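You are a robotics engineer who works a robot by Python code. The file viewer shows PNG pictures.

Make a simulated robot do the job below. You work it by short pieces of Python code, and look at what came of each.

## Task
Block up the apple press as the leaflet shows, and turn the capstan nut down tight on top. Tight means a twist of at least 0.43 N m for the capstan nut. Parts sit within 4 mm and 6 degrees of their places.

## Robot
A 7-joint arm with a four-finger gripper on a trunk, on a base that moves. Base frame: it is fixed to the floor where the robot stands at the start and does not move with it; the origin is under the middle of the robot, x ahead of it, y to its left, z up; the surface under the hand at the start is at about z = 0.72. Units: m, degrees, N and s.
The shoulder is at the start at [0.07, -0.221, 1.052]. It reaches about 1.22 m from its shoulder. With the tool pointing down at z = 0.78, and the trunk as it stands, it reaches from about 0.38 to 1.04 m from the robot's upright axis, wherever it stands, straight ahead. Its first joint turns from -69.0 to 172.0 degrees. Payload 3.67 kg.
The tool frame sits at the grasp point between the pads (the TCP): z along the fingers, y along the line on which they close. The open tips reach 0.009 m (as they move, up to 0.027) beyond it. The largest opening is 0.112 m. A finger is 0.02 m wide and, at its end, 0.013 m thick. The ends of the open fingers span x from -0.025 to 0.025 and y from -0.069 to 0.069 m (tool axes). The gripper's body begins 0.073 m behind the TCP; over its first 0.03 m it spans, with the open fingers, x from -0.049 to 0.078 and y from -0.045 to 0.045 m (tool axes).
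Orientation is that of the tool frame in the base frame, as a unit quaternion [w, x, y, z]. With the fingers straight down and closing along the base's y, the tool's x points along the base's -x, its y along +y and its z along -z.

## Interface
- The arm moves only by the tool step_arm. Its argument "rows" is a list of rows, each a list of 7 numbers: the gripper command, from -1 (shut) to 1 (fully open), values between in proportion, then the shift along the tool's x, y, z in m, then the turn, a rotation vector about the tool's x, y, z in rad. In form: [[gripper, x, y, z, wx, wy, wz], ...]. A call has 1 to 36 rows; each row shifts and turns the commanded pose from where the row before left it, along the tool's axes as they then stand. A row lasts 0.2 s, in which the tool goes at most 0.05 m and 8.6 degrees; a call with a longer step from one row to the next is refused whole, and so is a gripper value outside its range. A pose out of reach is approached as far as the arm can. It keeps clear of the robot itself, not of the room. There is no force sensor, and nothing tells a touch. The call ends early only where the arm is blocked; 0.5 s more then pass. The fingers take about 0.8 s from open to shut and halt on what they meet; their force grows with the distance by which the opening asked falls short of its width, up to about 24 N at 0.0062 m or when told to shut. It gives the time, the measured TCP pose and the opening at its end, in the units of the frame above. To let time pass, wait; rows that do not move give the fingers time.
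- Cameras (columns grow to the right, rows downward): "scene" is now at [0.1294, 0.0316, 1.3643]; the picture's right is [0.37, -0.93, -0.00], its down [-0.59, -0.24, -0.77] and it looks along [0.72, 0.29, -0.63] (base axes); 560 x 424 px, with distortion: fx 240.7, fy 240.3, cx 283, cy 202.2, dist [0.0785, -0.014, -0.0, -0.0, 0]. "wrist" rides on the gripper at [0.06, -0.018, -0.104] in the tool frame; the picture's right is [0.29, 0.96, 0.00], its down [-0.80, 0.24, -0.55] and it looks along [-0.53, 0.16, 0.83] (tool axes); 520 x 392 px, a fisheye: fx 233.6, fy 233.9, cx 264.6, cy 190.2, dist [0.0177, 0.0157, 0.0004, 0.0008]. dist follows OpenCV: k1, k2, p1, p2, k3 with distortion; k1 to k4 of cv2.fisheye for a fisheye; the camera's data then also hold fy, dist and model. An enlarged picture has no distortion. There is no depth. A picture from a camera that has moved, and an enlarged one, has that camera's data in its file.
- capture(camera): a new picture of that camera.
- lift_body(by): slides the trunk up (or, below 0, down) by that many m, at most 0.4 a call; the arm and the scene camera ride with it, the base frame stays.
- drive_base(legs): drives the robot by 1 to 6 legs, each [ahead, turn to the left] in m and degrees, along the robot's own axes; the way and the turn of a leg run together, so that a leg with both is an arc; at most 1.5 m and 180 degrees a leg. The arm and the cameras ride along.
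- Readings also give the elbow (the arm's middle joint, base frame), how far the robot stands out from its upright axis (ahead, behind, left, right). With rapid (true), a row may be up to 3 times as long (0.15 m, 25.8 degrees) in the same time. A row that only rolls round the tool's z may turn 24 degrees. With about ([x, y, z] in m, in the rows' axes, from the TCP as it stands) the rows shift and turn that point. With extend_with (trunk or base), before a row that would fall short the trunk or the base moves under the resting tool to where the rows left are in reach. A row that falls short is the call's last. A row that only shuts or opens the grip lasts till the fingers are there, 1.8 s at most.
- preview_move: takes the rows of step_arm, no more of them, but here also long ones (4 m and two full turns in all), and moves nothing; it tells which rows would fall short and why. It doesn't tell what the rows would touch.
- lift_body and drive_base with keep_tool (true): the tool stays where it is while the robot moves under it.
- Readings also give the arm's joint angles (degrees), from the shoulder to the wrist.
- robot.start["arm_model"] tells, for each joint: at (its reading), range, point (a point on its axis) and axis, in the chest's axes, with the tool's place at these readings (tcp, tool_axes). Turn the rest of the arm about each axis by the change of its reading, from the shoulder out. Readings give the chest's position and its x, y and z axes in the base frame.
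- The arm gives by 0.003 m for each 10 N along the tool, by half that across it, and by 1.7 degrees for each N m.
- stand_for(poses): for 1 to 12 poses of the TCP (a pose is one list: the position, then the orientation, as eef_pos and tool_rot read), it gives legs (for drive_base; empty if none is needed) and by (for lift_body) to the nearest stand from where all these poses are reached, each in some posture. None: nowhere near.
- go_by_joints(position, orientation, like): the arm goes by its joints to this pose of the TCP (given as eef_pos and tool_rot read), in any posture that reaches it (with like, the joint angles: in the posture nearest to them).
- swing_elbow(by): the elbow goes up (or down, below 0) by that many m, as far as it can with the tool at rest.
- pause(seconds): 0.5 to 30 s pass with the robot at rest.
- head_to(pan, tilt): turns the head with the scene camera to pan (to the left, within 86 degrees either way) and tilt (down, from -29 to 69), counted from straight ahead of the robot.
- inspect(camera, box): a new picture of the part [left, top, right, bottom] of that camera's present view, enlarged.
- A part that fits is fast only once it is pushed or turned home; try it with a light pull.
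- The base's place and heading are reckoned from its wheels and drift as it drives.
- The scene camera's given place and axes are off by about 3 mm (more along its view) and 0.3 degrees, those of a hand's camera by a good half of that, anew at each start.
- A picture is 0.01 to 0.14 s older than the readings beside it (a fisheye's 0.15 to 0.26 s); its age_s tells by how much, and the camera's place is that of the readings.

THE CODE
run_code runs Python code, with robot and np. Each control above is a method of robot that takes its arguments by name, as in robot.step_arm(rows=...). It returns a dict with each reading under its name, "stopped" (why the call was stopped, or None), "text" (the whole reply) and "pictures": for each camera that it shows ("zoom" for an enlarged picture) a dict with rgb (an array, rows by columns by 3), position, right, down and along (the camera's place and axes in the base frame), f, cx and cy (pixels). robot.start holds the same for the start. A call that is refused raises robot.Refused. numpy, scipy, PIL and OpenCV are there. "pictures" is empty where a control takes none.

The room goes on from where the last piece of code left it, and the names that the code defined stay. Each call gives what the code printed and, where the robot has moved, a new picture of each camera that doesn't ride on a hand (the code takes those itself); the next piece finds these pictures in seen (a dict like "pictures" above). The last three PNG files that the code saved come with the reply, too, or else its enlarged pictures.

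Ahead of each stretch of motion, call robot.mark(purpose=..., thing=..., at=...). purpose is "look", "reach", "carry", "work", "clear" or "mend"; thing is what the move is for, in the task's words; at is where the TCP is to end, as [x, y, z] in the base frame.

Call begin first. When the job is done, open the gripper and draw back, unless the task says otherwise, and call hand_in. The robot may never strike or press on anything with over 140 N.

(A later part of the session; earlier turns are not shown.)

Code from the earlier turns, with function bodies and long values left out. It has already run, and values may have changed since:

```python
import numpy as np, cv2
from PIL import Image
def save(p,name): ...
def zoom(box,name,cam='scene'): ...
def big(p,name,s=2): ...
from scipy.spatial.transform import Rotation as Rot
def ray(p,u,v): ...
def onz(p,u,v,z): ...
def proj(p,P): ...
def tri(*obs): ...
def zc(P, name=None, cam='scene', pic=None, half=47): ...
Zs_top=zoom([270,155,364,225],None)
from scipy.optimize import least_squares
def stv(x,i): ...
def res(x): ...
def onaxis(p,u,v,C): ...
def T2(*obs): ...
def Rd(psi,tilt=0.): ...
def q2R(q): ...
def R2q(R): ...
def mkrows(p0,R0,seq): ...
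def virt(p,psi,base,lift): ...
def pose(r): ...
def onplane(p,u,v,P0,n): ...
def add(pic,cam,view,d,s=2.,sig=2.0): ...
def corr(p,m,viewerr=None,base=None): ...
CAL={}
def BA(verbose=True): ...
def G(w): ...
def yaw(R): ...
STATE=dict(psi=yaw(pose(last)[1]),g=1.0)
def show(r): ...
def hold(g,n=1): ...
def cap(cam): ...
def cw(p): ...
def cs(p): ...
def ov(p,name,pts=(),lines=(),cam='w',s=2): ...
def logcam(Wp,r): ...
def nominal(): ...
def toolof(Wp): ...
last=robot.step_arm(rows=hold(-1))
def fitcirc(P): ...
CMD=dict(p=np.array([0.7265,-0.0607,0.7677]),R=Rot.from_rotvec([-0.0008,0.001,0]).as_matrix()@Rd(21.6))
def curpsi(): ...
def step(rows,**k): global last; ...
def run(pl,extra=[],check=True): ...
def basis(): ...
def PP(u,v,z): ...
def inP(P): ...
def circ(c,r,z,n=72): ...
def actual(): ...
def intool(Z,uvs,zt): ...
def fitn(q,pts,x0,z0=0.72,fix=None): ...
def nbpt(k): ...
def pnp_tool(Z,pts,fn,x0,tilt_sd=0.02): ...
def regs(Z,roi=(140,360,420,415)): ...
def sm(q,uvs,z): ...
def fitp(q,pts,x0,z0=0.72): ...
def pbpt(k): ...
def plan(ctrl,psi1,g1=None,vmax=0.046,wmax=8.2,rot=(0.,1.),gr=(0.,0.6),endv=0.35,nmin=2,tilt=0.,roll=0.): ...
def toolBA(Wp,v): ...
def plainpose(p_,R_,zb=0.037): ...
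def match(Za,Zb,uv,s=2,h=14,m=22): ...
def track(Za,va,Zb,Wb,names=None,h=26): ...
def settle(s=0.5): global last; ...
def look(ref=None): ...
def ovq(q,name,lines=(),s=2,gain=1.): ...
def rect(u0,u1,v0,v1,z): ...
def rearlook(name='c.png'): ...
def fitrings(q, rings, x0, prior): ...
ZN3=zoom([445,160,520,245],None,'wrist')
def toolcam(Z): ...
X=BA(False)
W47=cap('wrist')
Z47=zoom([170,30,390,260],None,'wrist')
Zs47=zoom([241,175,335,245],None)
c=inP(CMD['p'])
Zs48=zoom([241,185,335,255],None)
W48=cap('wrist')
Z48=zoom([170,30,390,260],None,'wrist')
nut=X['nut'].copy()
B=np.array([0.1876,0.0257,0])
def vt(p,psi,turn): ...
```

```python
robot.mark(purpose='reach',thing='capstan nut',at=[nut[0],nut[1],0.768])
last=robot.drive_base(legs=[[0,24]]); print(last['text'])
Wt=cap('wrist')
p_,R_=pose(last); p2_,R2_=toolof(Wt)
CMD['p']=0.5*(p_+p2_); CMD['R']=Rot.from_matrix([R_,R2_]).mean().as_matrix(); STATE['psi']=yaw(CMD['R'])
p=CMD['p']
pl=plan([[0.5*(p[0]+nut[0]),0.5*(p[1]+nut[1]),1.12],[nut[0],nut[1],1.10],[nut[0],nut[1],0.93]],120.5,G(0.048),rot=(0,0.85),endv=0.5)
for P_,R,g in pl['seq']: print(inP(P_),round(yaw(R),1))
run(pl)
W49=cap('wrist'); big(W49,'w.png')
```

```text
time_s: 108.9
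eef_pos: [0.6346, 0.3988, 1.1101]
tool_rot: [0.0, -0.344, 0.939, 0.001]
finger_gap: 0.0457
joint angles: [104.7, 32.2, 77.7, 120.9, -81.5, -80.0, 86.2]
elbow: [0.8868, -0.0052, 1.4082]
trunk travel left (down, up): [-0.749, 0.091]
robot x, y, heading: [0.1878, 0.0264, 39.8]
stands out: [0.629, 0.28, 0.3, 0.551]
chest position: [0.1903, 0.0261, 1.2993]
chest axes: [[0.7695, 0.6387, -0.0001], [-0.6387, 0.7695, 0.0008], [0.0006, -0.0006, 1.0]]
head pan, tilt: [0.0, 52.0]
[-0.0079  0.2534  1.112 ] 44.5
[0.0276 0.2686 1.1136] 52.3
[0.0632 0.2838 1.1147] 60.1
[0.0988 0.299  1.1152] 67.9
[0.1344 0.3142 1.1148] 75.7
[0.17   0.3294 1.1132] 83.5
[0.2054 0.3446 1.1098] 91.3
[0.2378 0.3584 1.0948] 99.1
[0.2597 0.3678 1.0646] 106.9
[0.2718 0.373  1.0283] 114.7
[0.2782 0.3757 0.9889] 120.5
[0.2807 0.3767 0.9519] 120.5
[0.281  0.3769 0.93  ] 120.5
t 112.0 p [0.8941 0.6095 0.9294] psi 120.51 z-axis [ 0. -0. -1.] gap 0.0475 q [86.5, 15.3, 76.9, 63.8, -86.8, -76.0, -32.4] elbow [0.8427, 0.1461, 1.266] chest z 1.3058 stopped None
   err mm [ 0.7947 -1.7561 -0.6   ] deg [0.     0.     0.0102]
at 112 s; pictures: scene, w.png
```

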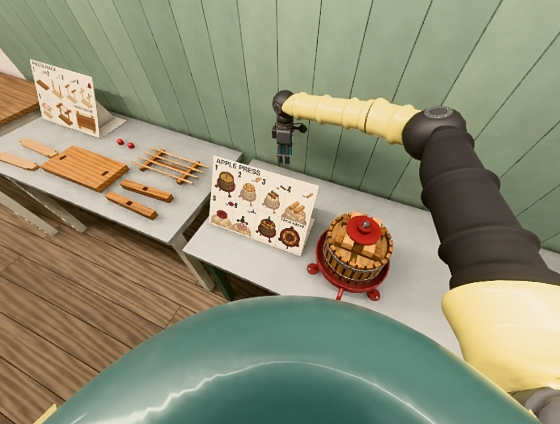

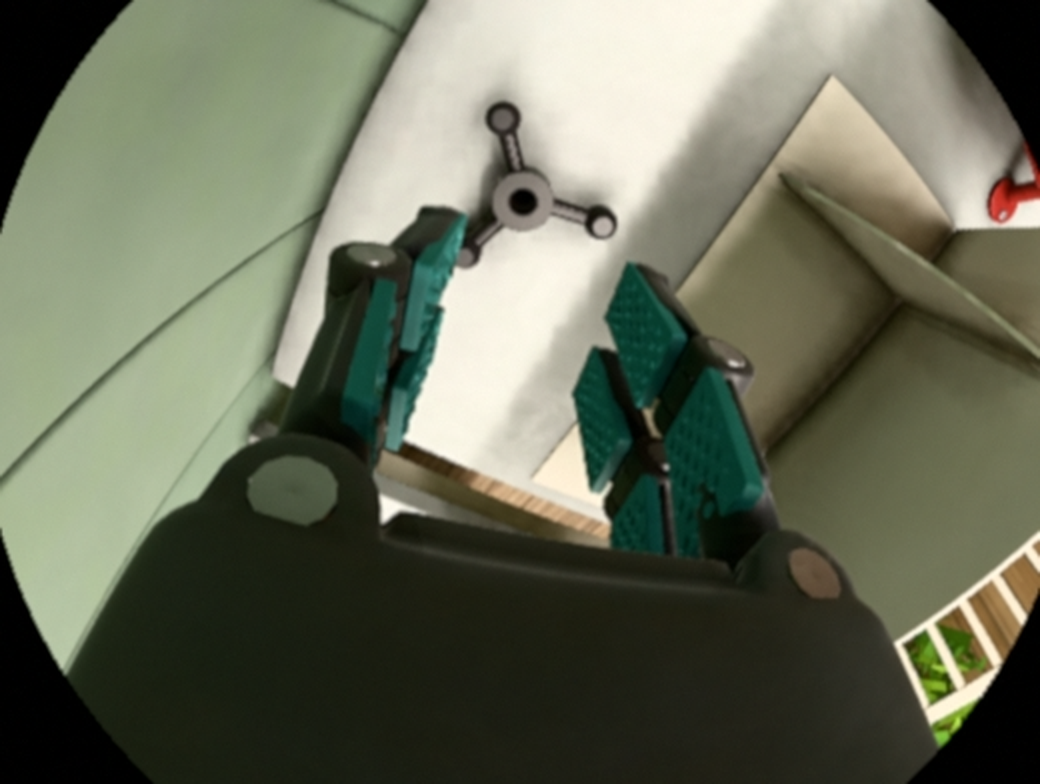

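```python
Z49=zoom([215,40,325,145],None,'wrist'); ovq(cw(Z49),'a.png',gain=1.2)
qq=cw(W49); c_=onz(qq,523/2,201/2,0.75); print(c_,nut)
e=0.5*(actual()+toolof(W49)[0])-CMD['p']
t=np.array([c_[0],c_[1],0.805])-0.5*e*[1,1,0]
run(plan([t],120.5,G(0.048),vmax=0.04,endv=0.25),extra=hold(G(0.048),2))
W50=cap('wrist'); logcam(W50,last); print(toolof(W50)[0])
Z50=zoom([170,50,380,240],None,'wrist'); ovq(cw(Z50),'b.png',gain=1.3)
```

```text
[0.8967 0.6096 0.75  ] [0.8933 0.6113 0.7495]
t 113.7 p [0.8969 0.6111 0.8049] psi 120.51 z-axis [ 0. -0. -1.] gap 0.0475 q [79.0, 11.7, 74.0, 55.4, -88.7, -69.0, -35.8] elbow [0.8196, 0.1643, 1.1979] chest z 1.3062 stopped None
   err mm [ 0.5308  0.7658 -0.1   ] deg [0.     0.     0.0102]
[0.8971 0.6093 0.8041]
at 114 s; pictures: scene, a.png, b.png
```

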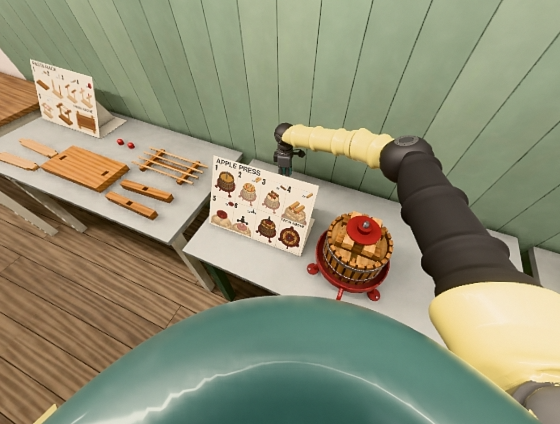

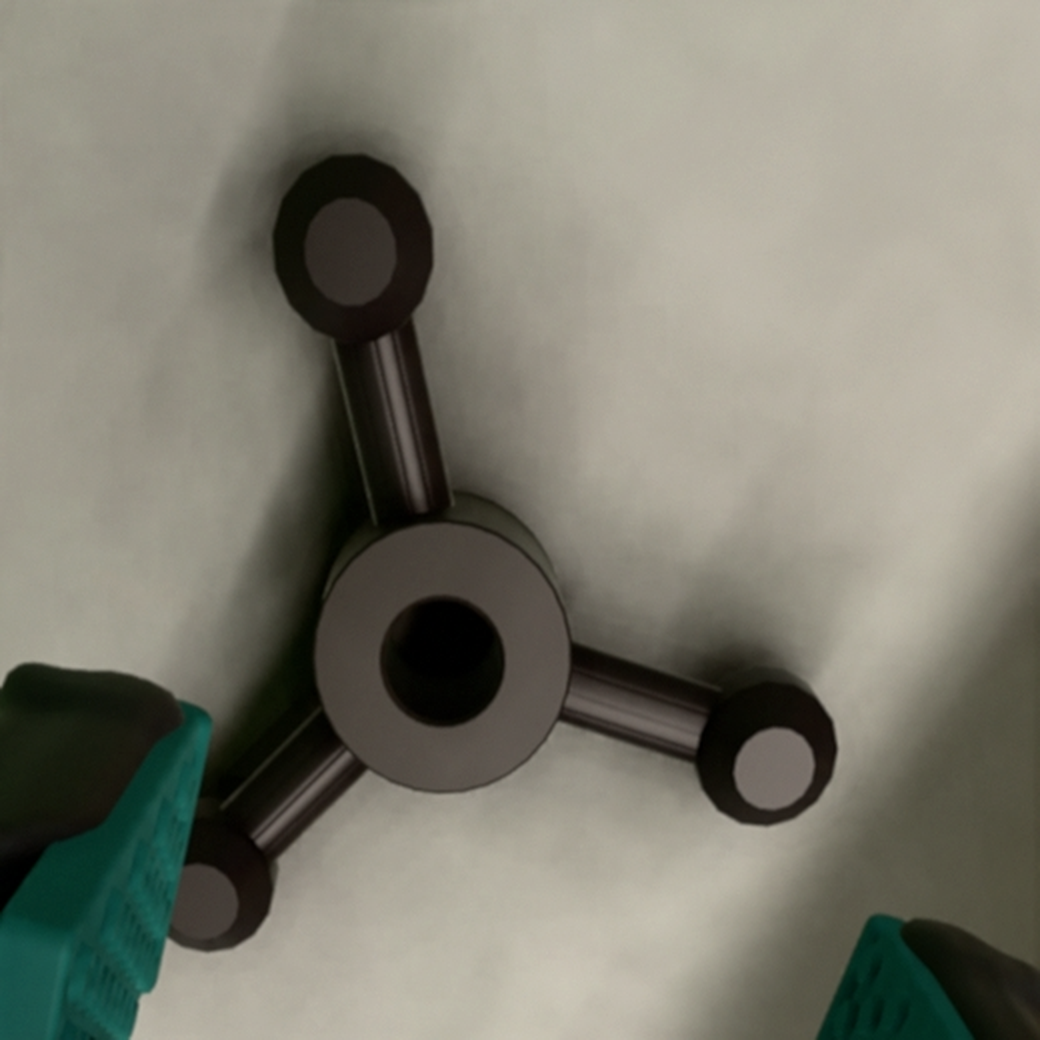

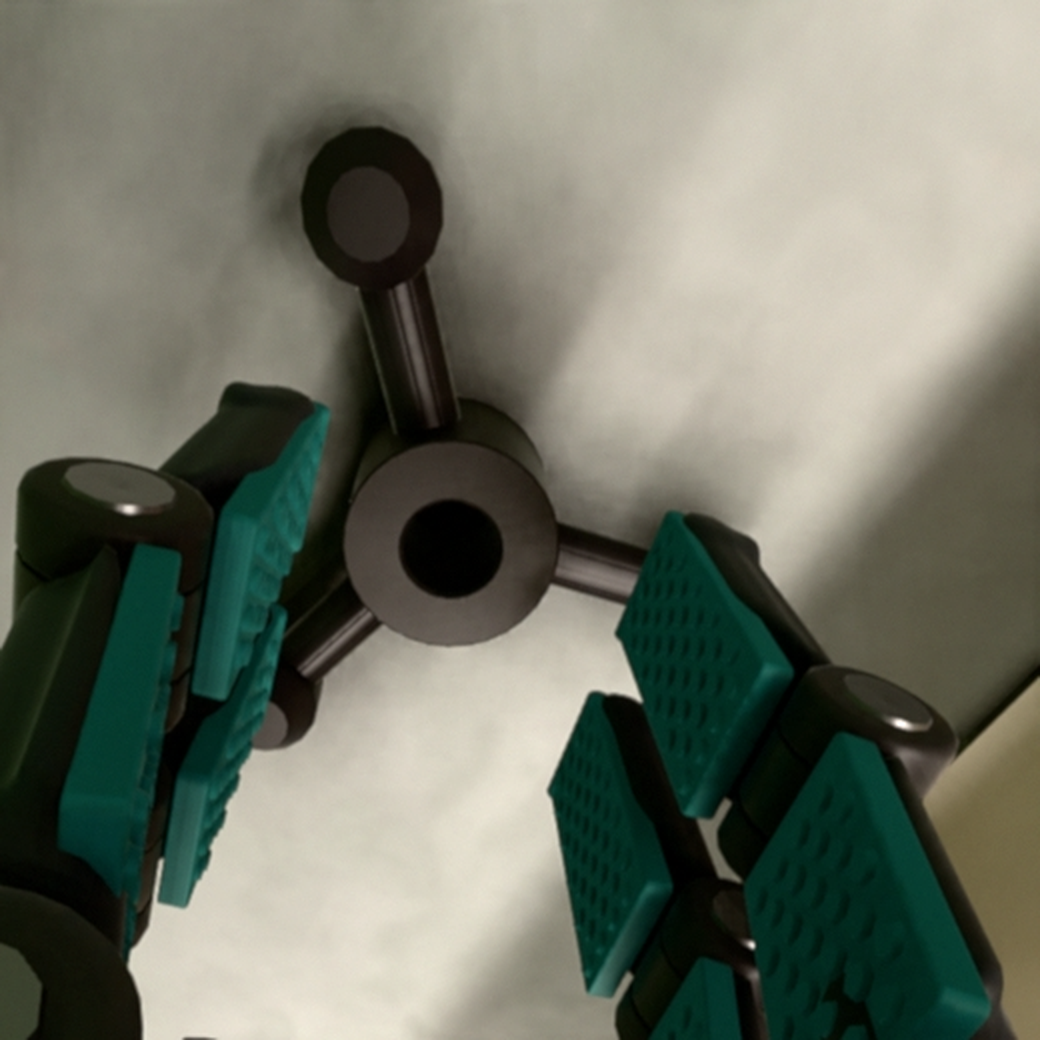

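```python
qq=cw(Z50)
NT=fitrings(qq,[('rb','z2',[(344,545),(558,545),(451,441),(451,646),(375,472),(526,472),(377,618),(527,616)]),('rh','z2',[(399,549),(503,549),(451,499),(451,598)]),('rb',0.72,[(470,399),(510,416),(540,460),(360,475)])],dict(x=0.8967,y=0.6096,rb=0.018,rh=0.009,z2=0.75),dict(z2=0.001))
cN=np.array([NT['x'],NT['y'],NT['z2']])
k=onz(qq,368/2,214/2,NT['z2']); print('knob',np.hypot(*(k-cN)[:2]),np.degrees(np.arctan2(*(k-cN)[1::-1])),'knob dia',np.linalg.norm(onz(qq,302/2,208/2,0.737)-onz(qq,443/2,208/2,0.737)))
# arm: centre line and width from the side view and the top view
qn=corr(ZN3,CAL['mw'],CAL['ve']['W43'])
def armfit(q,c,ang,edges):
    d=np.array([np.cos(ang),np.sin(ang),0])
    def f(x):
        r=[]
        for s,(u,v) in edges:
            o,dr=ray(q,u/2,v/2); n=np.cross(d,dr); n/=np.linalg.norm(n); r.append(abs((o-np.array([c[0],c[1],x[0]]))@n)-x[1])
        return r
    o=least_squares(f,[0.736,0.005],x_scale=0.001); print('arm z, r',o.x,o.fun)
armfit(qn,X['nut'],np.radians(-148.9),[(1,(540,483)),(1,(643,377)),(-1,(637,514)),(-1,(742,417))])
armfit(qn,X['nut'],np.radians(-29.5),[(1,(232,623)),(1,(350,588)),(-1,(287,672)),(-1,(400,640))])
print(np.linalg.norm(onz(qq,360/2,292/2,0.736)-onz(qq,426/2,272/2,0.736)))
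q49=cw(Z49)
for uv in [(350,251),(774,768),(200,902)]:
    k=onz(q49,uv[0]/2,uv[1]/2,0.75)-onz(q49,442/2,660/2,0.75); print(np.hypot(k[0],k[1]),np.degrees(np.arctan2(k[1],k[0])))
```

```text
{'x': 0.8973, 'y': 0.6091, 'rb': 0.0184, 'rh': 0.0089, 'z2': 0.7502} rms 0.23
knob 0.05163538549951986 -29.852733837396066 knob dia 0.021761167035416897
arm z, r [0.736  0.0057] [-0.0002  0.0002 -0.      0.    ]
arm z, r [0.7361 0.0055] [-0.0001  0.0001  0.     -0.    ]
0.011146160972091921
0.05149499613418698 -29.75526972321707
0.05168297902061902 -149.9121001615888
0.05185320446167129 90.58205016731988
at 114 s; pictures: none, as the robot has not moved
```

```python
p50=toolof(W50)[0]; pa=0.5*(actual()+p50); e=pa-CMD['p']
t=np.array([NT['x'],NT['y'],0.769])+(pa-p50)*[1,1,0]-np.array([0.7,0.7,0.5])*e
run(plan([[t[0],t[1],0.79],t],120.3,G(0.046),vmax=0.016),extra=hold(G(0.046),1))
W51=cap('wrist'); print(toolof(W51)[0],actual())
Z51=zoom([170,50,380,240],None,'wrist'); ovq(cw(Z51),'a.png',gain=1.3)
```

```text
t 114.7 p [0.8957 0.6092 0.7678] psi 120.51 z-axis [-0.0027 -0.0007 -1.    ] gap 0.0453 q [76.5, 10.3, 73.6, 52.0, -89.1, -67.3, -37.4] elbow [0.8088, 0.172, 1.1762] chest z 1.3059 stopped None
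   err mm [-1.1275 -0.8408 -1.4562] deg [-0.0424  0.1565  0.2102]
[0.8956 0.6093 0.768 ] [0.8957 0.6092 0.7678]
at 115 s; pictures: scene, a.png
```

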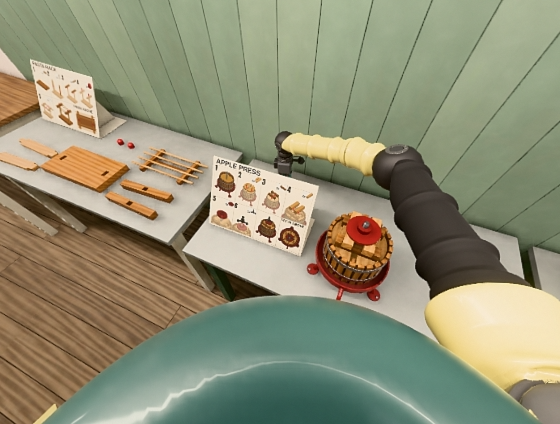

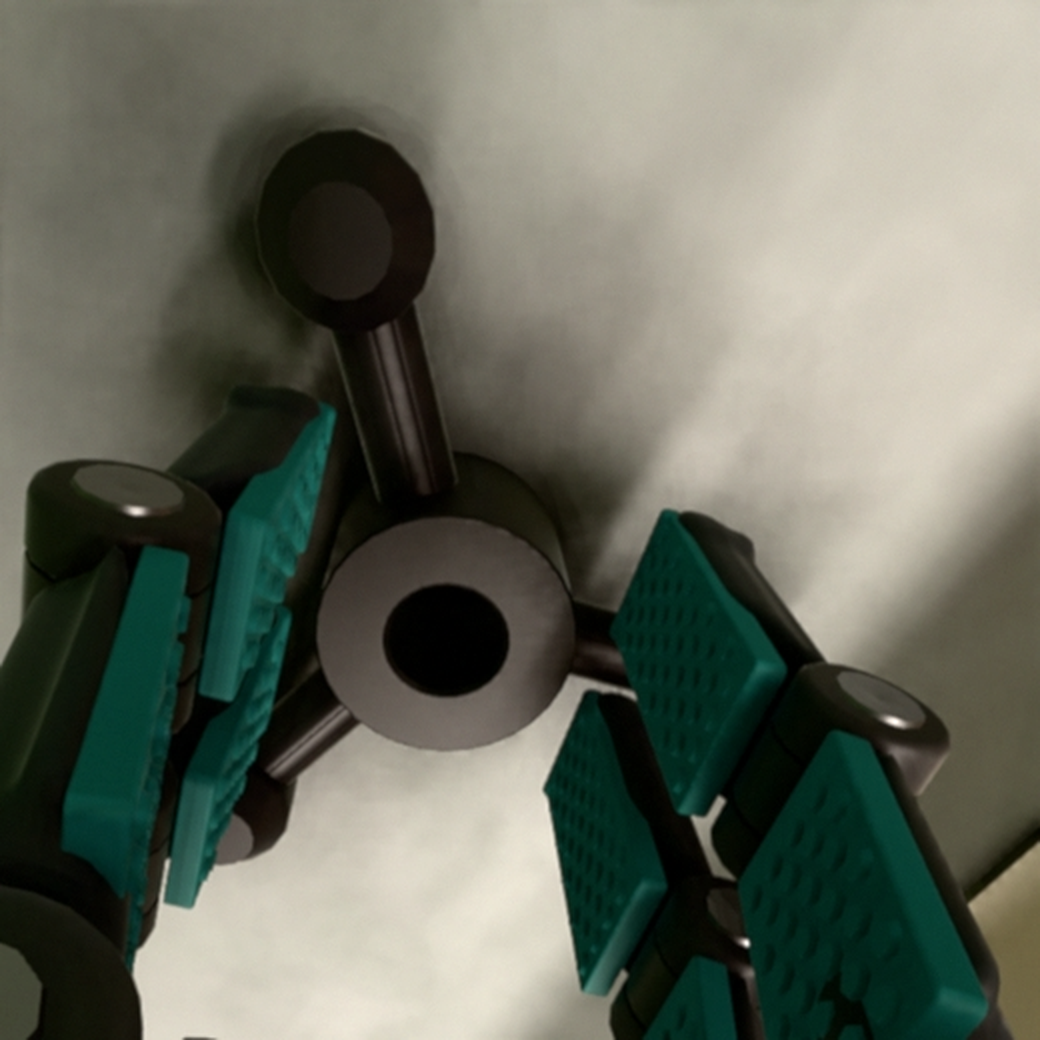

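```python
v=fitrings(toolcam(Z51),[(0.0184,'z2',[(317,637),(576,637),(446,516),(446,751),(356,551),(537,552),(355,718),(538,717)]),(0.0089,'z2',[(384,640),(509,640),(446,583),(446,696)])],dict(x=0,y=0,z2=-0.018),dict(z2=0.005))
step(hold(-1,2))
W52=cap('wrist'); print(toolof(W52)[0],actual())
Z52=zoom([170,50,380,240],None,'wrist'); ovq(cw(Z52),'a.png',gain=1.3)
```

```text
{'x': -0.0001, 'y': 0.0005, 'z2': -0.0194} rms 0.38
t 115.5 p [0.8964 0.6098 0.7686] psi 120.41 z-axis [-0.0027 -0.0007 -1.    ] gap 0.0357 q [76.5, 10.3, 73.6, 52.0, -89.1, -67.3, -37.4] elbow [0.8076, 0.1737, 1.1752] chest z 1.3059 stopped None
   err mm [-0.4275 -0.2408 -0.6562] deg [-0.0423  0.1564  0.1108]
[0.8961 0.6095 0.7674] [0.8964 0.6098 0.7686]
at 116 s; pictures: scene, a.png
```

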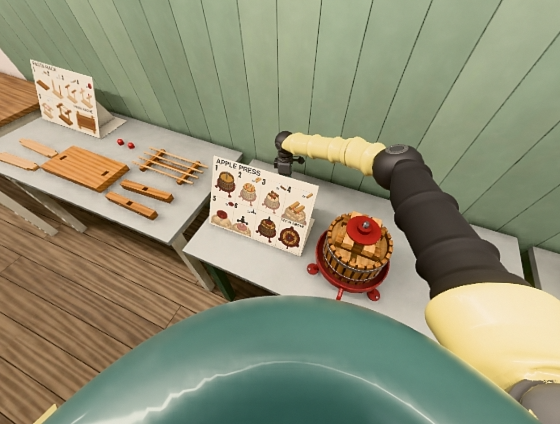

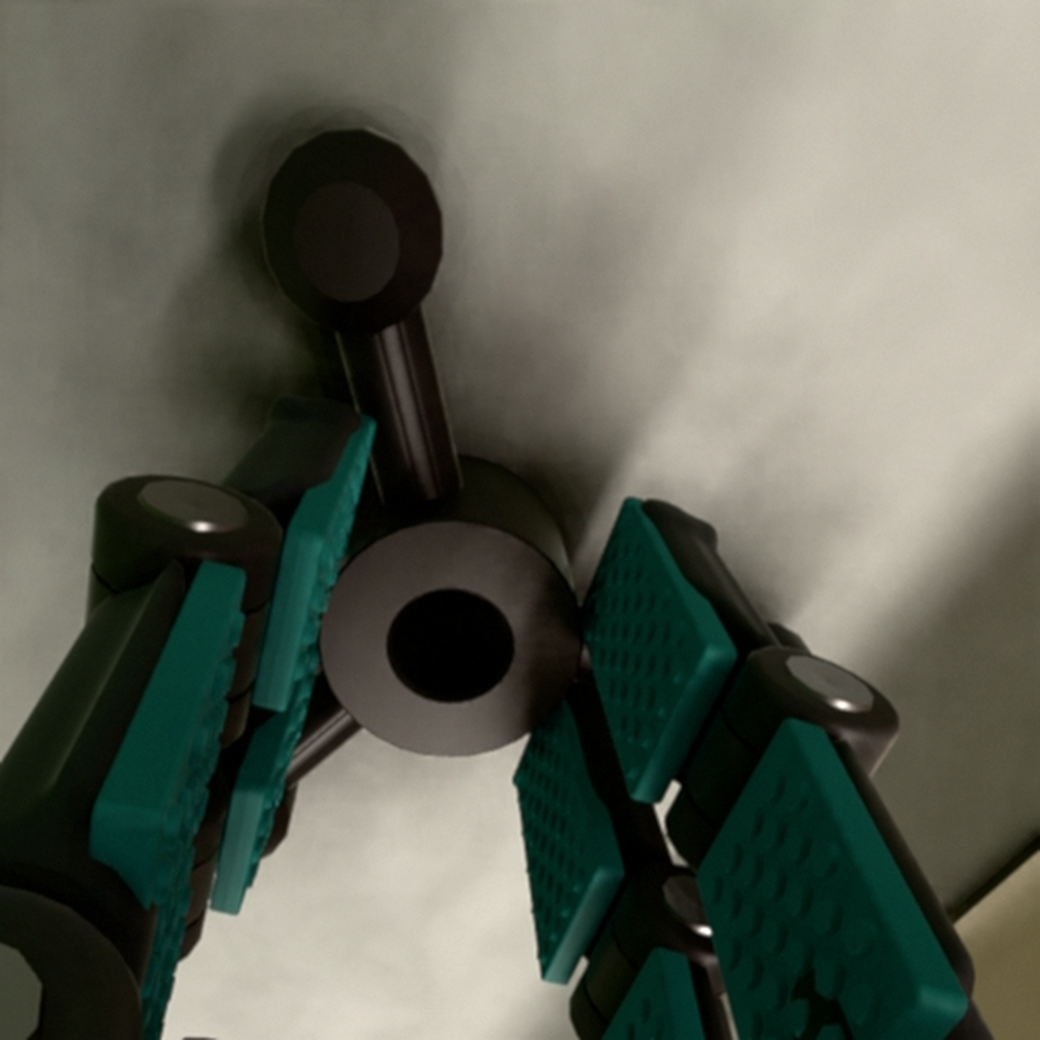

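```python
IN=fitrings(toolcam(Z52),[(0.0184,'z2',[(321,641),(582,641),(451,521),(451,756),(361,556),(542,557),(360,723)]),(0.0089,'z2',[(387,646),(514,646),(451,589),(451,702)])],dict(x=0,y=0,z2=-0.018),dict(z2=0.005))
Rb=Rot.from_euler('z',-0.28,degrees=True).as_matrix(); SC=B+Rb@(X['screwtop']-B); print(SC)
robot.mark(purpose='carry',thing='capstan nut',at=[SC[0],SC[1],1.064])
p=CMD['p']
pl=plan([[p[0],p[1],0.86],[p[0]-0.02,p[1]-0.01,1.09],[0.5*(p[0]+SC[0]),0.5*(p[1]+SC[1]),1.125],[SC[0],SC[1],1.125],[SC[0],SC[1],1.09],[SC[0],SC[1],1.077]],265,rot=(0.25,0.95),endv=0.25,wmax=8.5)
for P_,R,g in pl['seq']: print(inP(P_),round(yaw(R),1))
print(robot.preview_move(rows=pl['rows'])['text'])
qq=cw(W49); print([inP(onz(qq,u/2,v/2,0.72)) for u,v in [(320,210),(275,370),(415,20)]])
```

```text
{'x': -0.0003, 'y': -0.0002, 'z2': -0.0185} rms 0.35
[0.7304 0.168  1.0201]
[0.2839 0.3747 0.7943] 120.3
[0.2826 0.3745 0.8397] 120.3
[0.2802 0.374  0.8851] 120.3
[0.277  0.3734 0.9304] 120.3
[0.2733 0.3728 0.9724] 122.3
[0.2693 0.3706 1.0039] 130.7
[0.2624 0.3638 1.0341] 139.1
[0.252  0.3511 1.0613] 147.5
[0.2384 0.3323 1.083 ] 155.9
[0.2225 0.3092 1.0978] 164.3
[0.2056 0.2837 1.1064] 172.7
[0.1884 0.2574 1.1112] -178.9
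[0.1709 0.2311 1.1153] -170.5
[0.153  0.205  1.1186] -162.1
[0.1349 0.1789 1.1212] -153.7
[0.1165 0.1531 1.1231] -145.3
[0.0978 0.1273 1.1244] -136.9
[0.0789 0.1017 1.1249] -128.5
[0.0598 0.0763 1.1249] -120.1
[0.0407 0.0509 1.1239] -111.7
[0.0216 0.0255 1.1214] -103.3
[0.0031 0.0008 1.1137] -95.0
[ 0.0003 -0.0029  1.0884] -95.0
[ 0.0003 -0.0029  1.077 ] -95.0
every row is in reach
[array([0.4044, 0.4524, 0.72  ]), array([0.3989, 0.6044, 0.72  ]), array([0.4006, 0.3087, 0.72  ])]
at 116 s; pictures: scene
```

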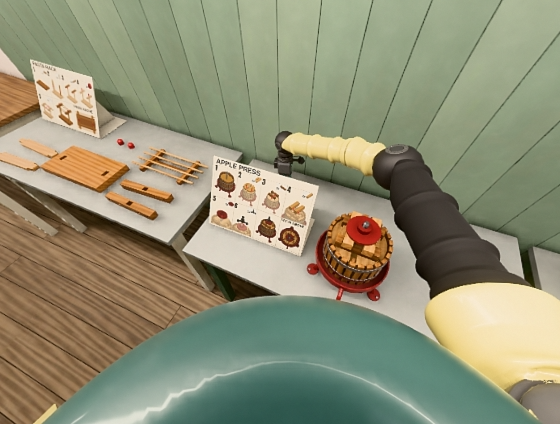

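```python
run(pl,extra=hold(-1,2))
W53=cap('wrist'); logcam(W53,last); print(toolof(W53)[0],actual())
Z53=zoom([170,30,390,260],None,'wrist'); ov(Z53,'a.png',[B+Rb@(np.array(stv(CAL['bk'],i))-B) for i in range(24)]+[SC])
S53=cap('scene'); Zs53=zc([SC[0],SC[1],0.985],None,pic=S53); ov(Zs53,'b.png',[B+Rb@(np.array(stv(CAL['bk'],i))-B) for i in range(24)]+[SC],cam='s')
```

```text
t 121.3 p [0.7311 0.1676 1.0778] psi -95.11 z-axis [-0.0028  0.0001 -1.    ] gap 0.0357 q [97.9, 65.0, 80.4, 136.6, -89.3, -85.9, -154.0] elbow [0.8688, -0.2913, 1.3357] chest z 1.3053 stopped None
   err mm [ 0.7308 -0.3882  0.8   ] deg [ 0.0071  0.1619 -0.1058]
[0.7326 0.169  1.0788] [0.7311 0.1676 1.0778]
at 121 s; pictures: scene, a.png, b.png
```

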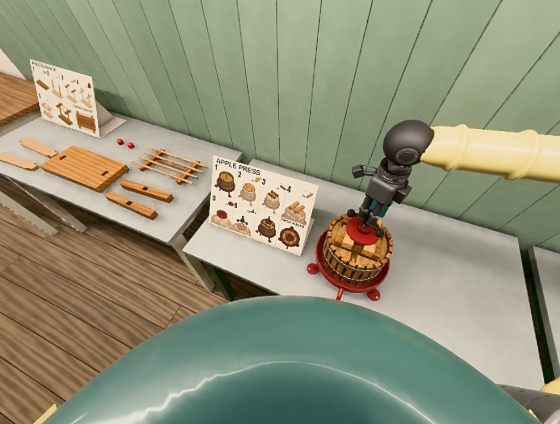

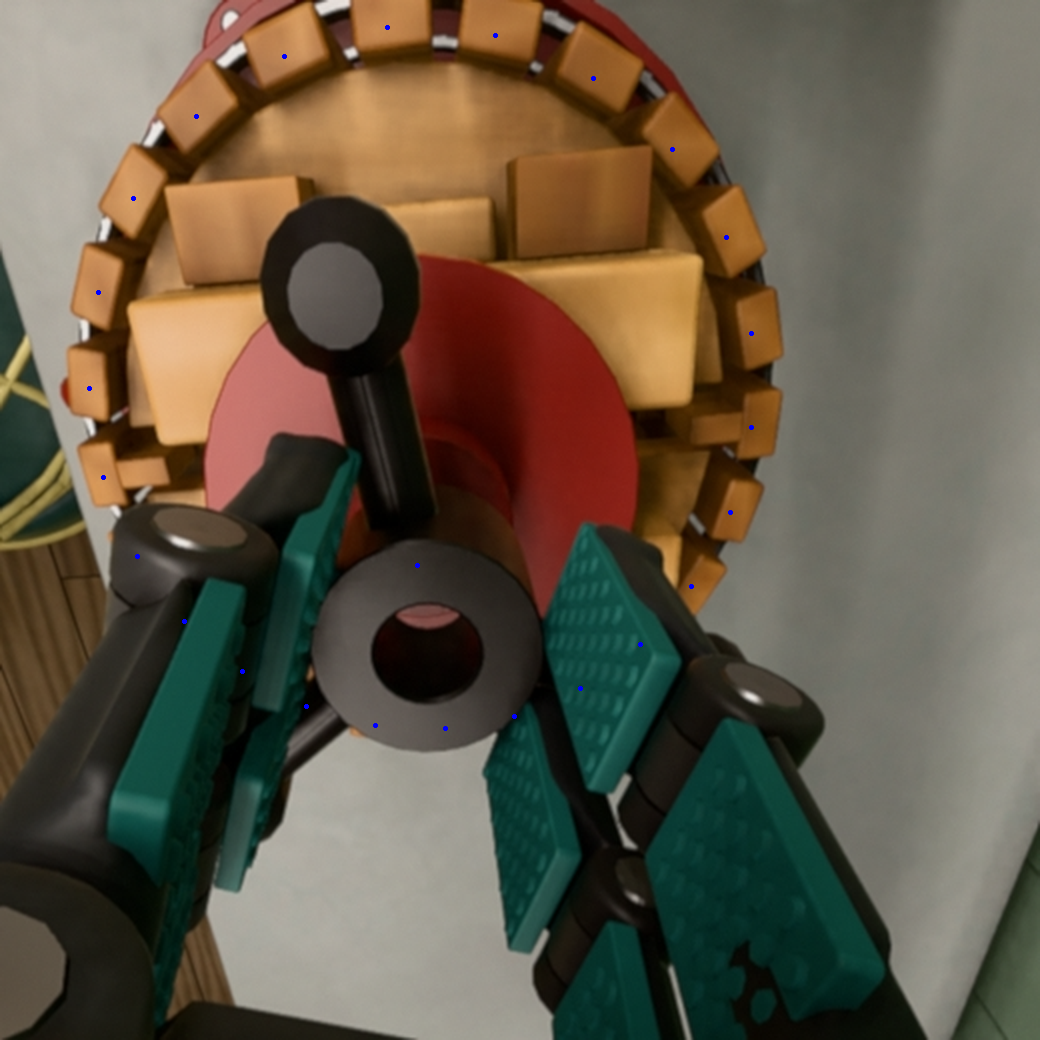

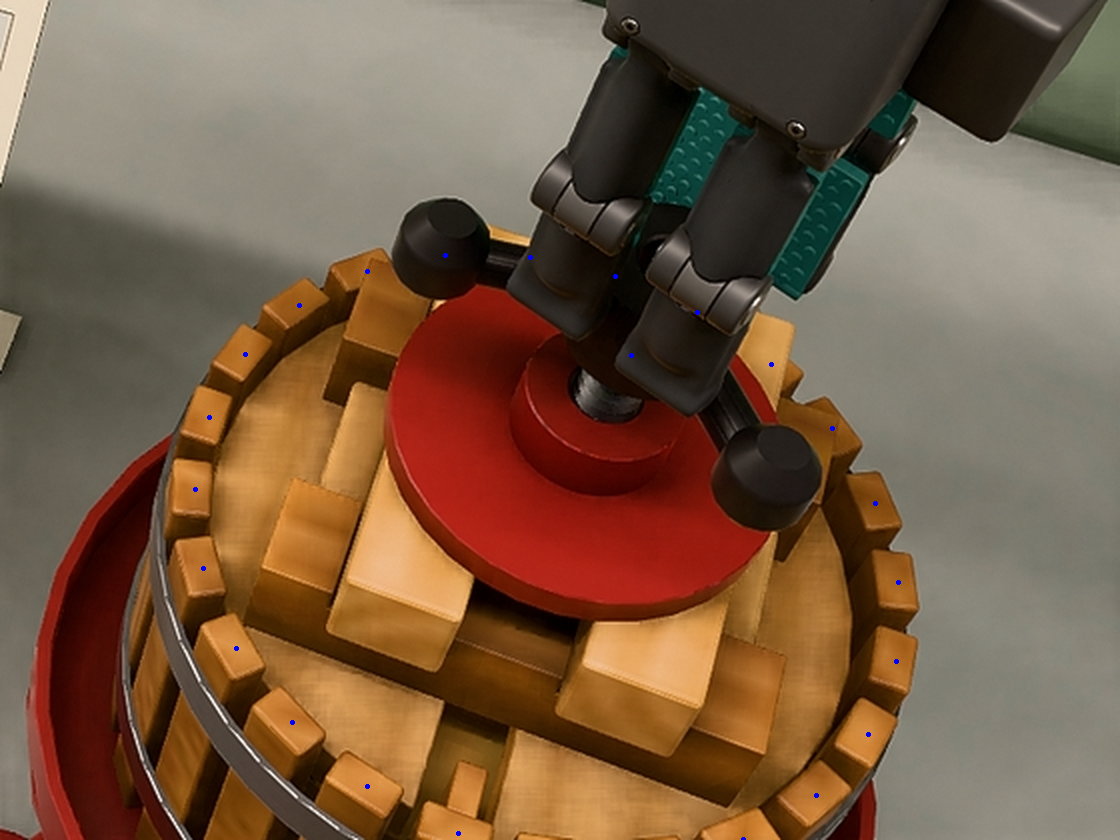

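```python
def locate(Z,obs):
    bk=CAL['bk']; idx=list(obs); uv=np.array([obs[i] for i in idx])
    def f(x):
        b=np.array([x[0],x[1],bk[2],bk[3],x[2]]); ve=np.array([0,0,x[3],x[4],x[5],0])
        return np.concatenate([((proj(corr(Z,CAL['mw'],ve),np.array([stv(b,i) for i in idx]))*2-uv)/2).ravel(),x[3:]/np.array([.001,.001,.001])])
    o=least_squares(f,[0.73,0.168,0.28,0,0,0],x_scale=0.001); x=o.x
    p_,R_=toolof(Z); dR=Rot.from_rotvec([x[4],x[5],0]).as_matrix(); cpos=np.array(Z['position'])
    p_=cpos+[0,0,x[3]]+dR@(p_-cpos); R_=dR@R_
    print('axis',x[:2],'ang',np.degrees(x[2]),x[3:],'rms %.2f'%np.std(o.fun)); return x[:2],p_,R_
ax,p_,R_=locate(Z53,{16:(600,69),15:(680.5,140),14:(735,231),13:(760,328),12:(759.5,423.5),11:(737.5,509),20:(199,109.5),21:(134.5,192),22:(99.5,286.5),23:(89,383),19:(287,48)})
v=fitrings(toolcam(Z53),[(0.0184,'z2',[(312,647),(543,647),(428,538),(428,752),(348,570),(509,571),(347,720)]),(0.0089,'z2',[(371,653),(483,653),(427,602),(427,703)])],dict(x=0,y=0,z2=-0.018),dict(z2=0.005))
nb=p_+R_@[v['x'],-v['y'],0.0485]; print('nut bottom',nb,'offset to axis mm',(nb[:2]-ax)*1000,'tcp',p_,'reading',actual(),'cmd',CMD['p'])
qs=cs(Zs53); print('scene: screw at boss',onz(qs,606/2,393/2,1.003),[onz(qs,u/2,w/2,0.932)-(B+Rb@(np.array(stv(CAL['bk'],i))-B)) for i,(u,w) in {21:(229,650),19:(189,490),4:(864,735),6:(893,583)}.items()])
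```

```text
axis [0.7308 0.1697] ang 16.0769350286818 [-0.0016  0.      0.    ] rms 0.46
{'x': 0.0007, 'y': 0.0, 'z2': -0.0173} rms 0.59
nut bottom [0.7325 0.1697 1.0287] offset to axis mm [1.612  0.0026] tcp [0.7326 0.169  1.0772] reading [0.7311 0.1676 1.0778] cmd [0.7304 0.168  1.077 ]
scene: screw at boss [0.7292 0.1692 1.003 ] [array([-0.0018,  0.0012,  0.0001]), array([-0.0012,  0.0012,  0.0001]), array([ 0.0233, -0.0018,  0.0001]), array([0.0213, 0.0107, 0.0001])]
at 121 s; pictures: none, as the robot has not moved
```

```python
print(intool(Z52,[(347,241),(451,646)],0.018),intool(Z53,[(335,294),(427,653)],0.018))
AX=CMD['p'][:2]+(ax-p_[:2]); print(AX)
run(plan([[AX[0],AX[1],1.074],[AX[0],AX[1],1.071],[AX[0],AX[1],1.0615]],265,vmax=0.004),extra=hold(-1,2))
W54=cap('wrist'); print(toolof(W54)[0],actual())
Z54=zoom([170,30,390,260],None,'wrist'); big(Z54,'a.png')
Zs54=zc([SC[0],SC[1],0.985],'b.png',pic=S53)
```

```text
[[ 0.0452 -0.0253  0.018 ]
 [ 0.0003  0.0001  0.018 ]] [[ 0.0454 -0.0254  0.018 ]
 [ 0.0005 -0.0001  0.018 ]]
[0.7286 0.1687]
t 123.0 p [0.7301 0.1685 1.0691] psi -95.03 z-axis [ 0.0058  0.0026 -1.    ] gap 0.0351 q [97.6, 64.9, 79.5, 136.9, -90.8, -85.2, -153.6] elbow [0.867, -0.2891, 1.3321] chest z 1.3054 stopped None
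   err mm [ 1.5154 -0.2113  7.6   ] deg [ 0.1479 -0.3311 -0.0284]
[0.7307 0.1672 1.0701] [0.7301 0.1685 1.0691]
at 123 s; pictures: scene, a.png, b.png
```

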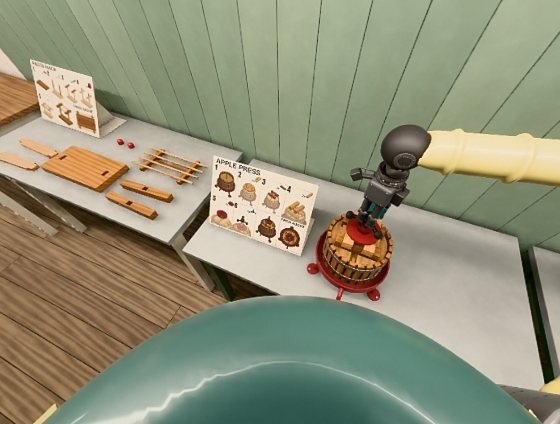

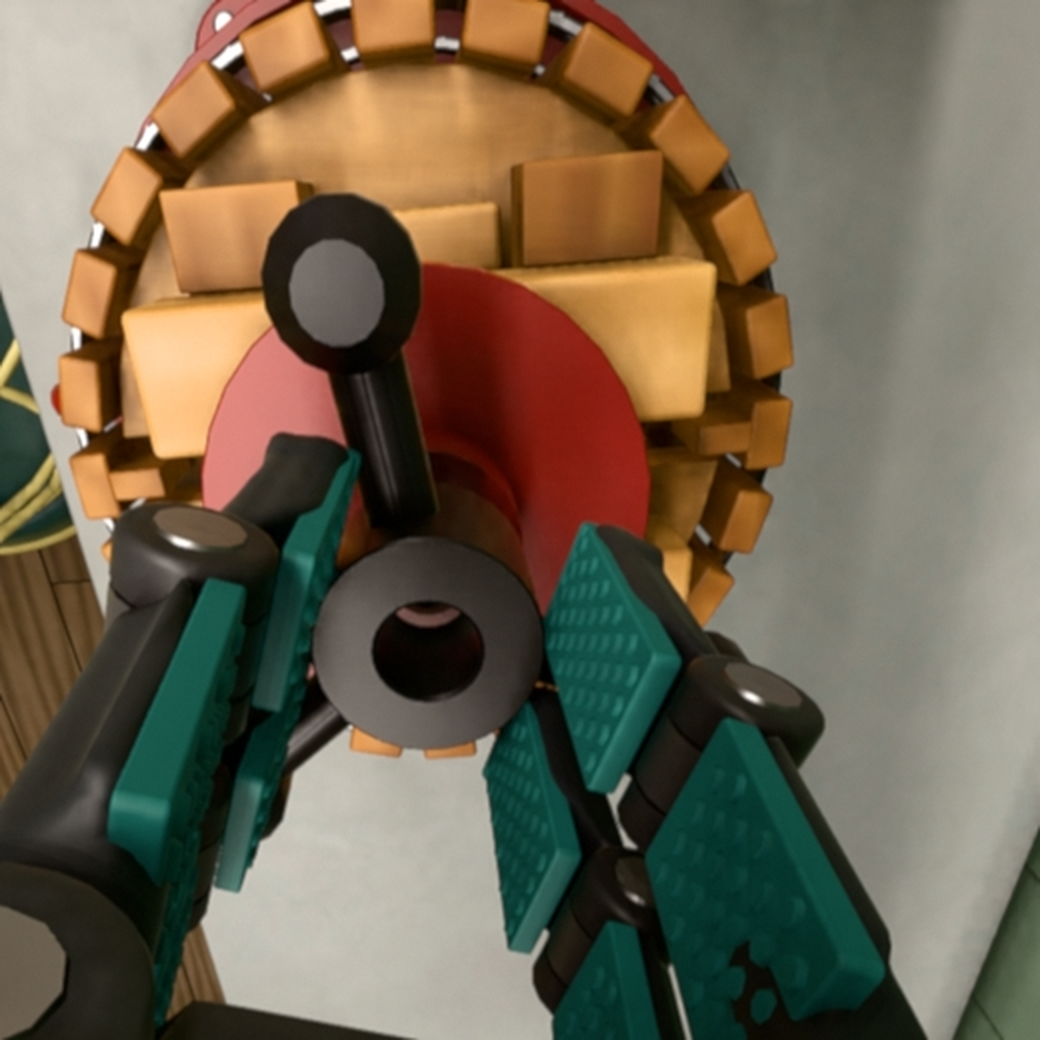

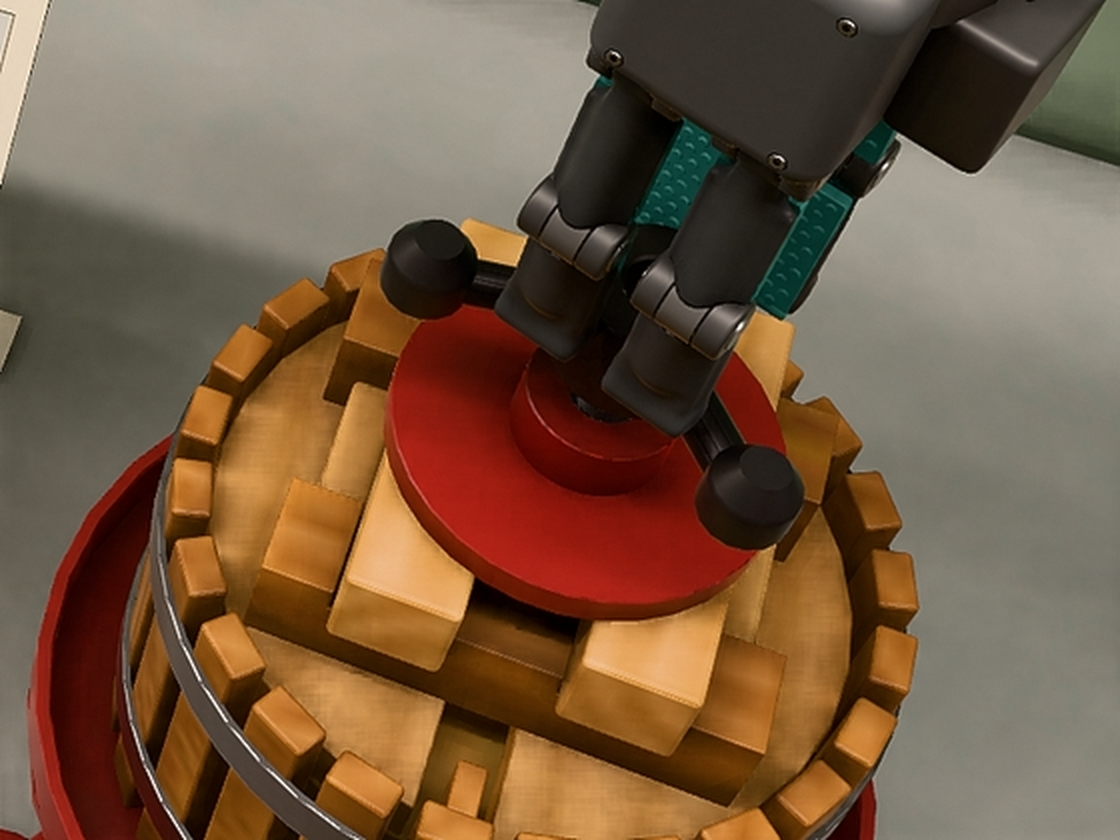

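```python
ST53={16:(600,69),15:(680.5,140),14:(735,231),13:(760,328),12:(759.5,423.5),11:(737.5,509),20:(199,109.5),21:(134.5,192),22:(99.5,286.5),23:(89,383),19:(287,48)}
BK2=np.array([ax[0],ax[1],CAL['bk'][2],CAL['bk'][3],np.radians(16.077)])
def autostaves(Zb,ref=Z53,refobs=ST53,h=24):
    out={}
    for i,uv in refobs.items():
        m_,sc=match(ref,Zb,uv,h=h,m=12)
        if sc>0.8: out[i]=m_
    return out
ob=autostaves(Z54); print(len(ob))
ax2,p_,R_=locate(Z54,ob); nb=p_+R_@[0.0005,0,0.0485]; print('nut bottom',nb,'offset mm',(nb[:2]-ax2)*1000,'tcp off',(p_[:2]-ax2)*1000,R_[:,2])
Zh=zoom([245,150,295,200],None,'wrist'); ovq(cw(Zh),'a.png',gain=2.5)
```

```text
11
axis [0.7309 0.1675] ang 16.02470293162853 [-0.0006 -0.      0.    ] rms 0.36
nut bottom [0.731  0.1679 1.021 ] offset mm [0.0662 0.4179] tcp off [-0.2006 -0.2231] [ 0.0046  0.0029 -1.    ]
at 123 s; pictures: a.png
```

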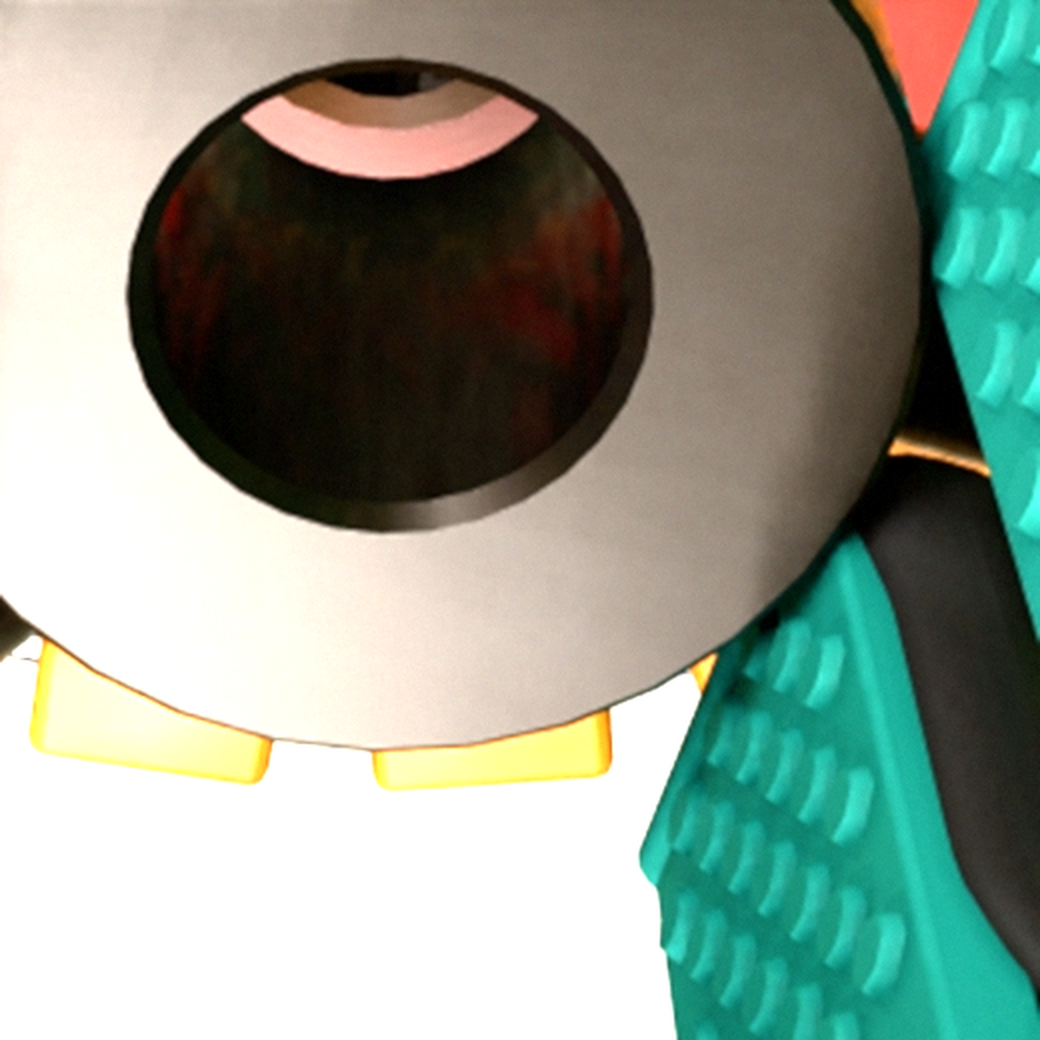

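```python
def roll(total,g,vmax=22.,first=None):
    s=np.sign(total); T=abs(total)
    n=max(2,int(np.ceil(T/vmax+0.9))); w=np.ones(n); w[0]=0.6; w[-1]=0.5; a=w/w.sum()*T
    return [[float(g),0,0,0,0,0,float(s*np.radians(x))] for x in a]
robot.mark(purpose='work',thing='capstan nut',at=[AX[0],AX[1],1.066])
rows=[[-1,0,0,-0.0028,0,0,np.radians(7)]]+roll(305,-1)+hold(-1,1)
print(robot.preview_move(rows=rows)['text'])
step(rows)
W55=cap('wrist'); print(toolof(W55)[0],actual(),CMD['p'],STATE['psi'])
Z55=zoom([170,30,390,260],None,'wrist'); big(Z55,'a.png')
Zs55=zc([SC[0],SC[1],0.985],'b.png',pic=S53)
```

```text
every row is in reach
t 126.7 p [0.7299 0.1701 1.0658] psi -47.29 z-axis [ 0.0037 -0.0016 -1.    ] gap 0.0351 q [96.4, 64.8, 81.1, 136.8, -90.6, -86.1, 158.7] elbow [0.8679, -0.2875, 1.3218] chest z 1.3004 stopped None
   err mm [1.3154 1.3887 1.5   ] deg [-0.0914 -0.2102 -0.285 ]
[0.7303 0.1684 1.0663] [0.7299 0.1701 1.0658] [0.7286 0.1687 1.0643] -47.0
at 127 s; pictures: scene, a.png, b.png
```

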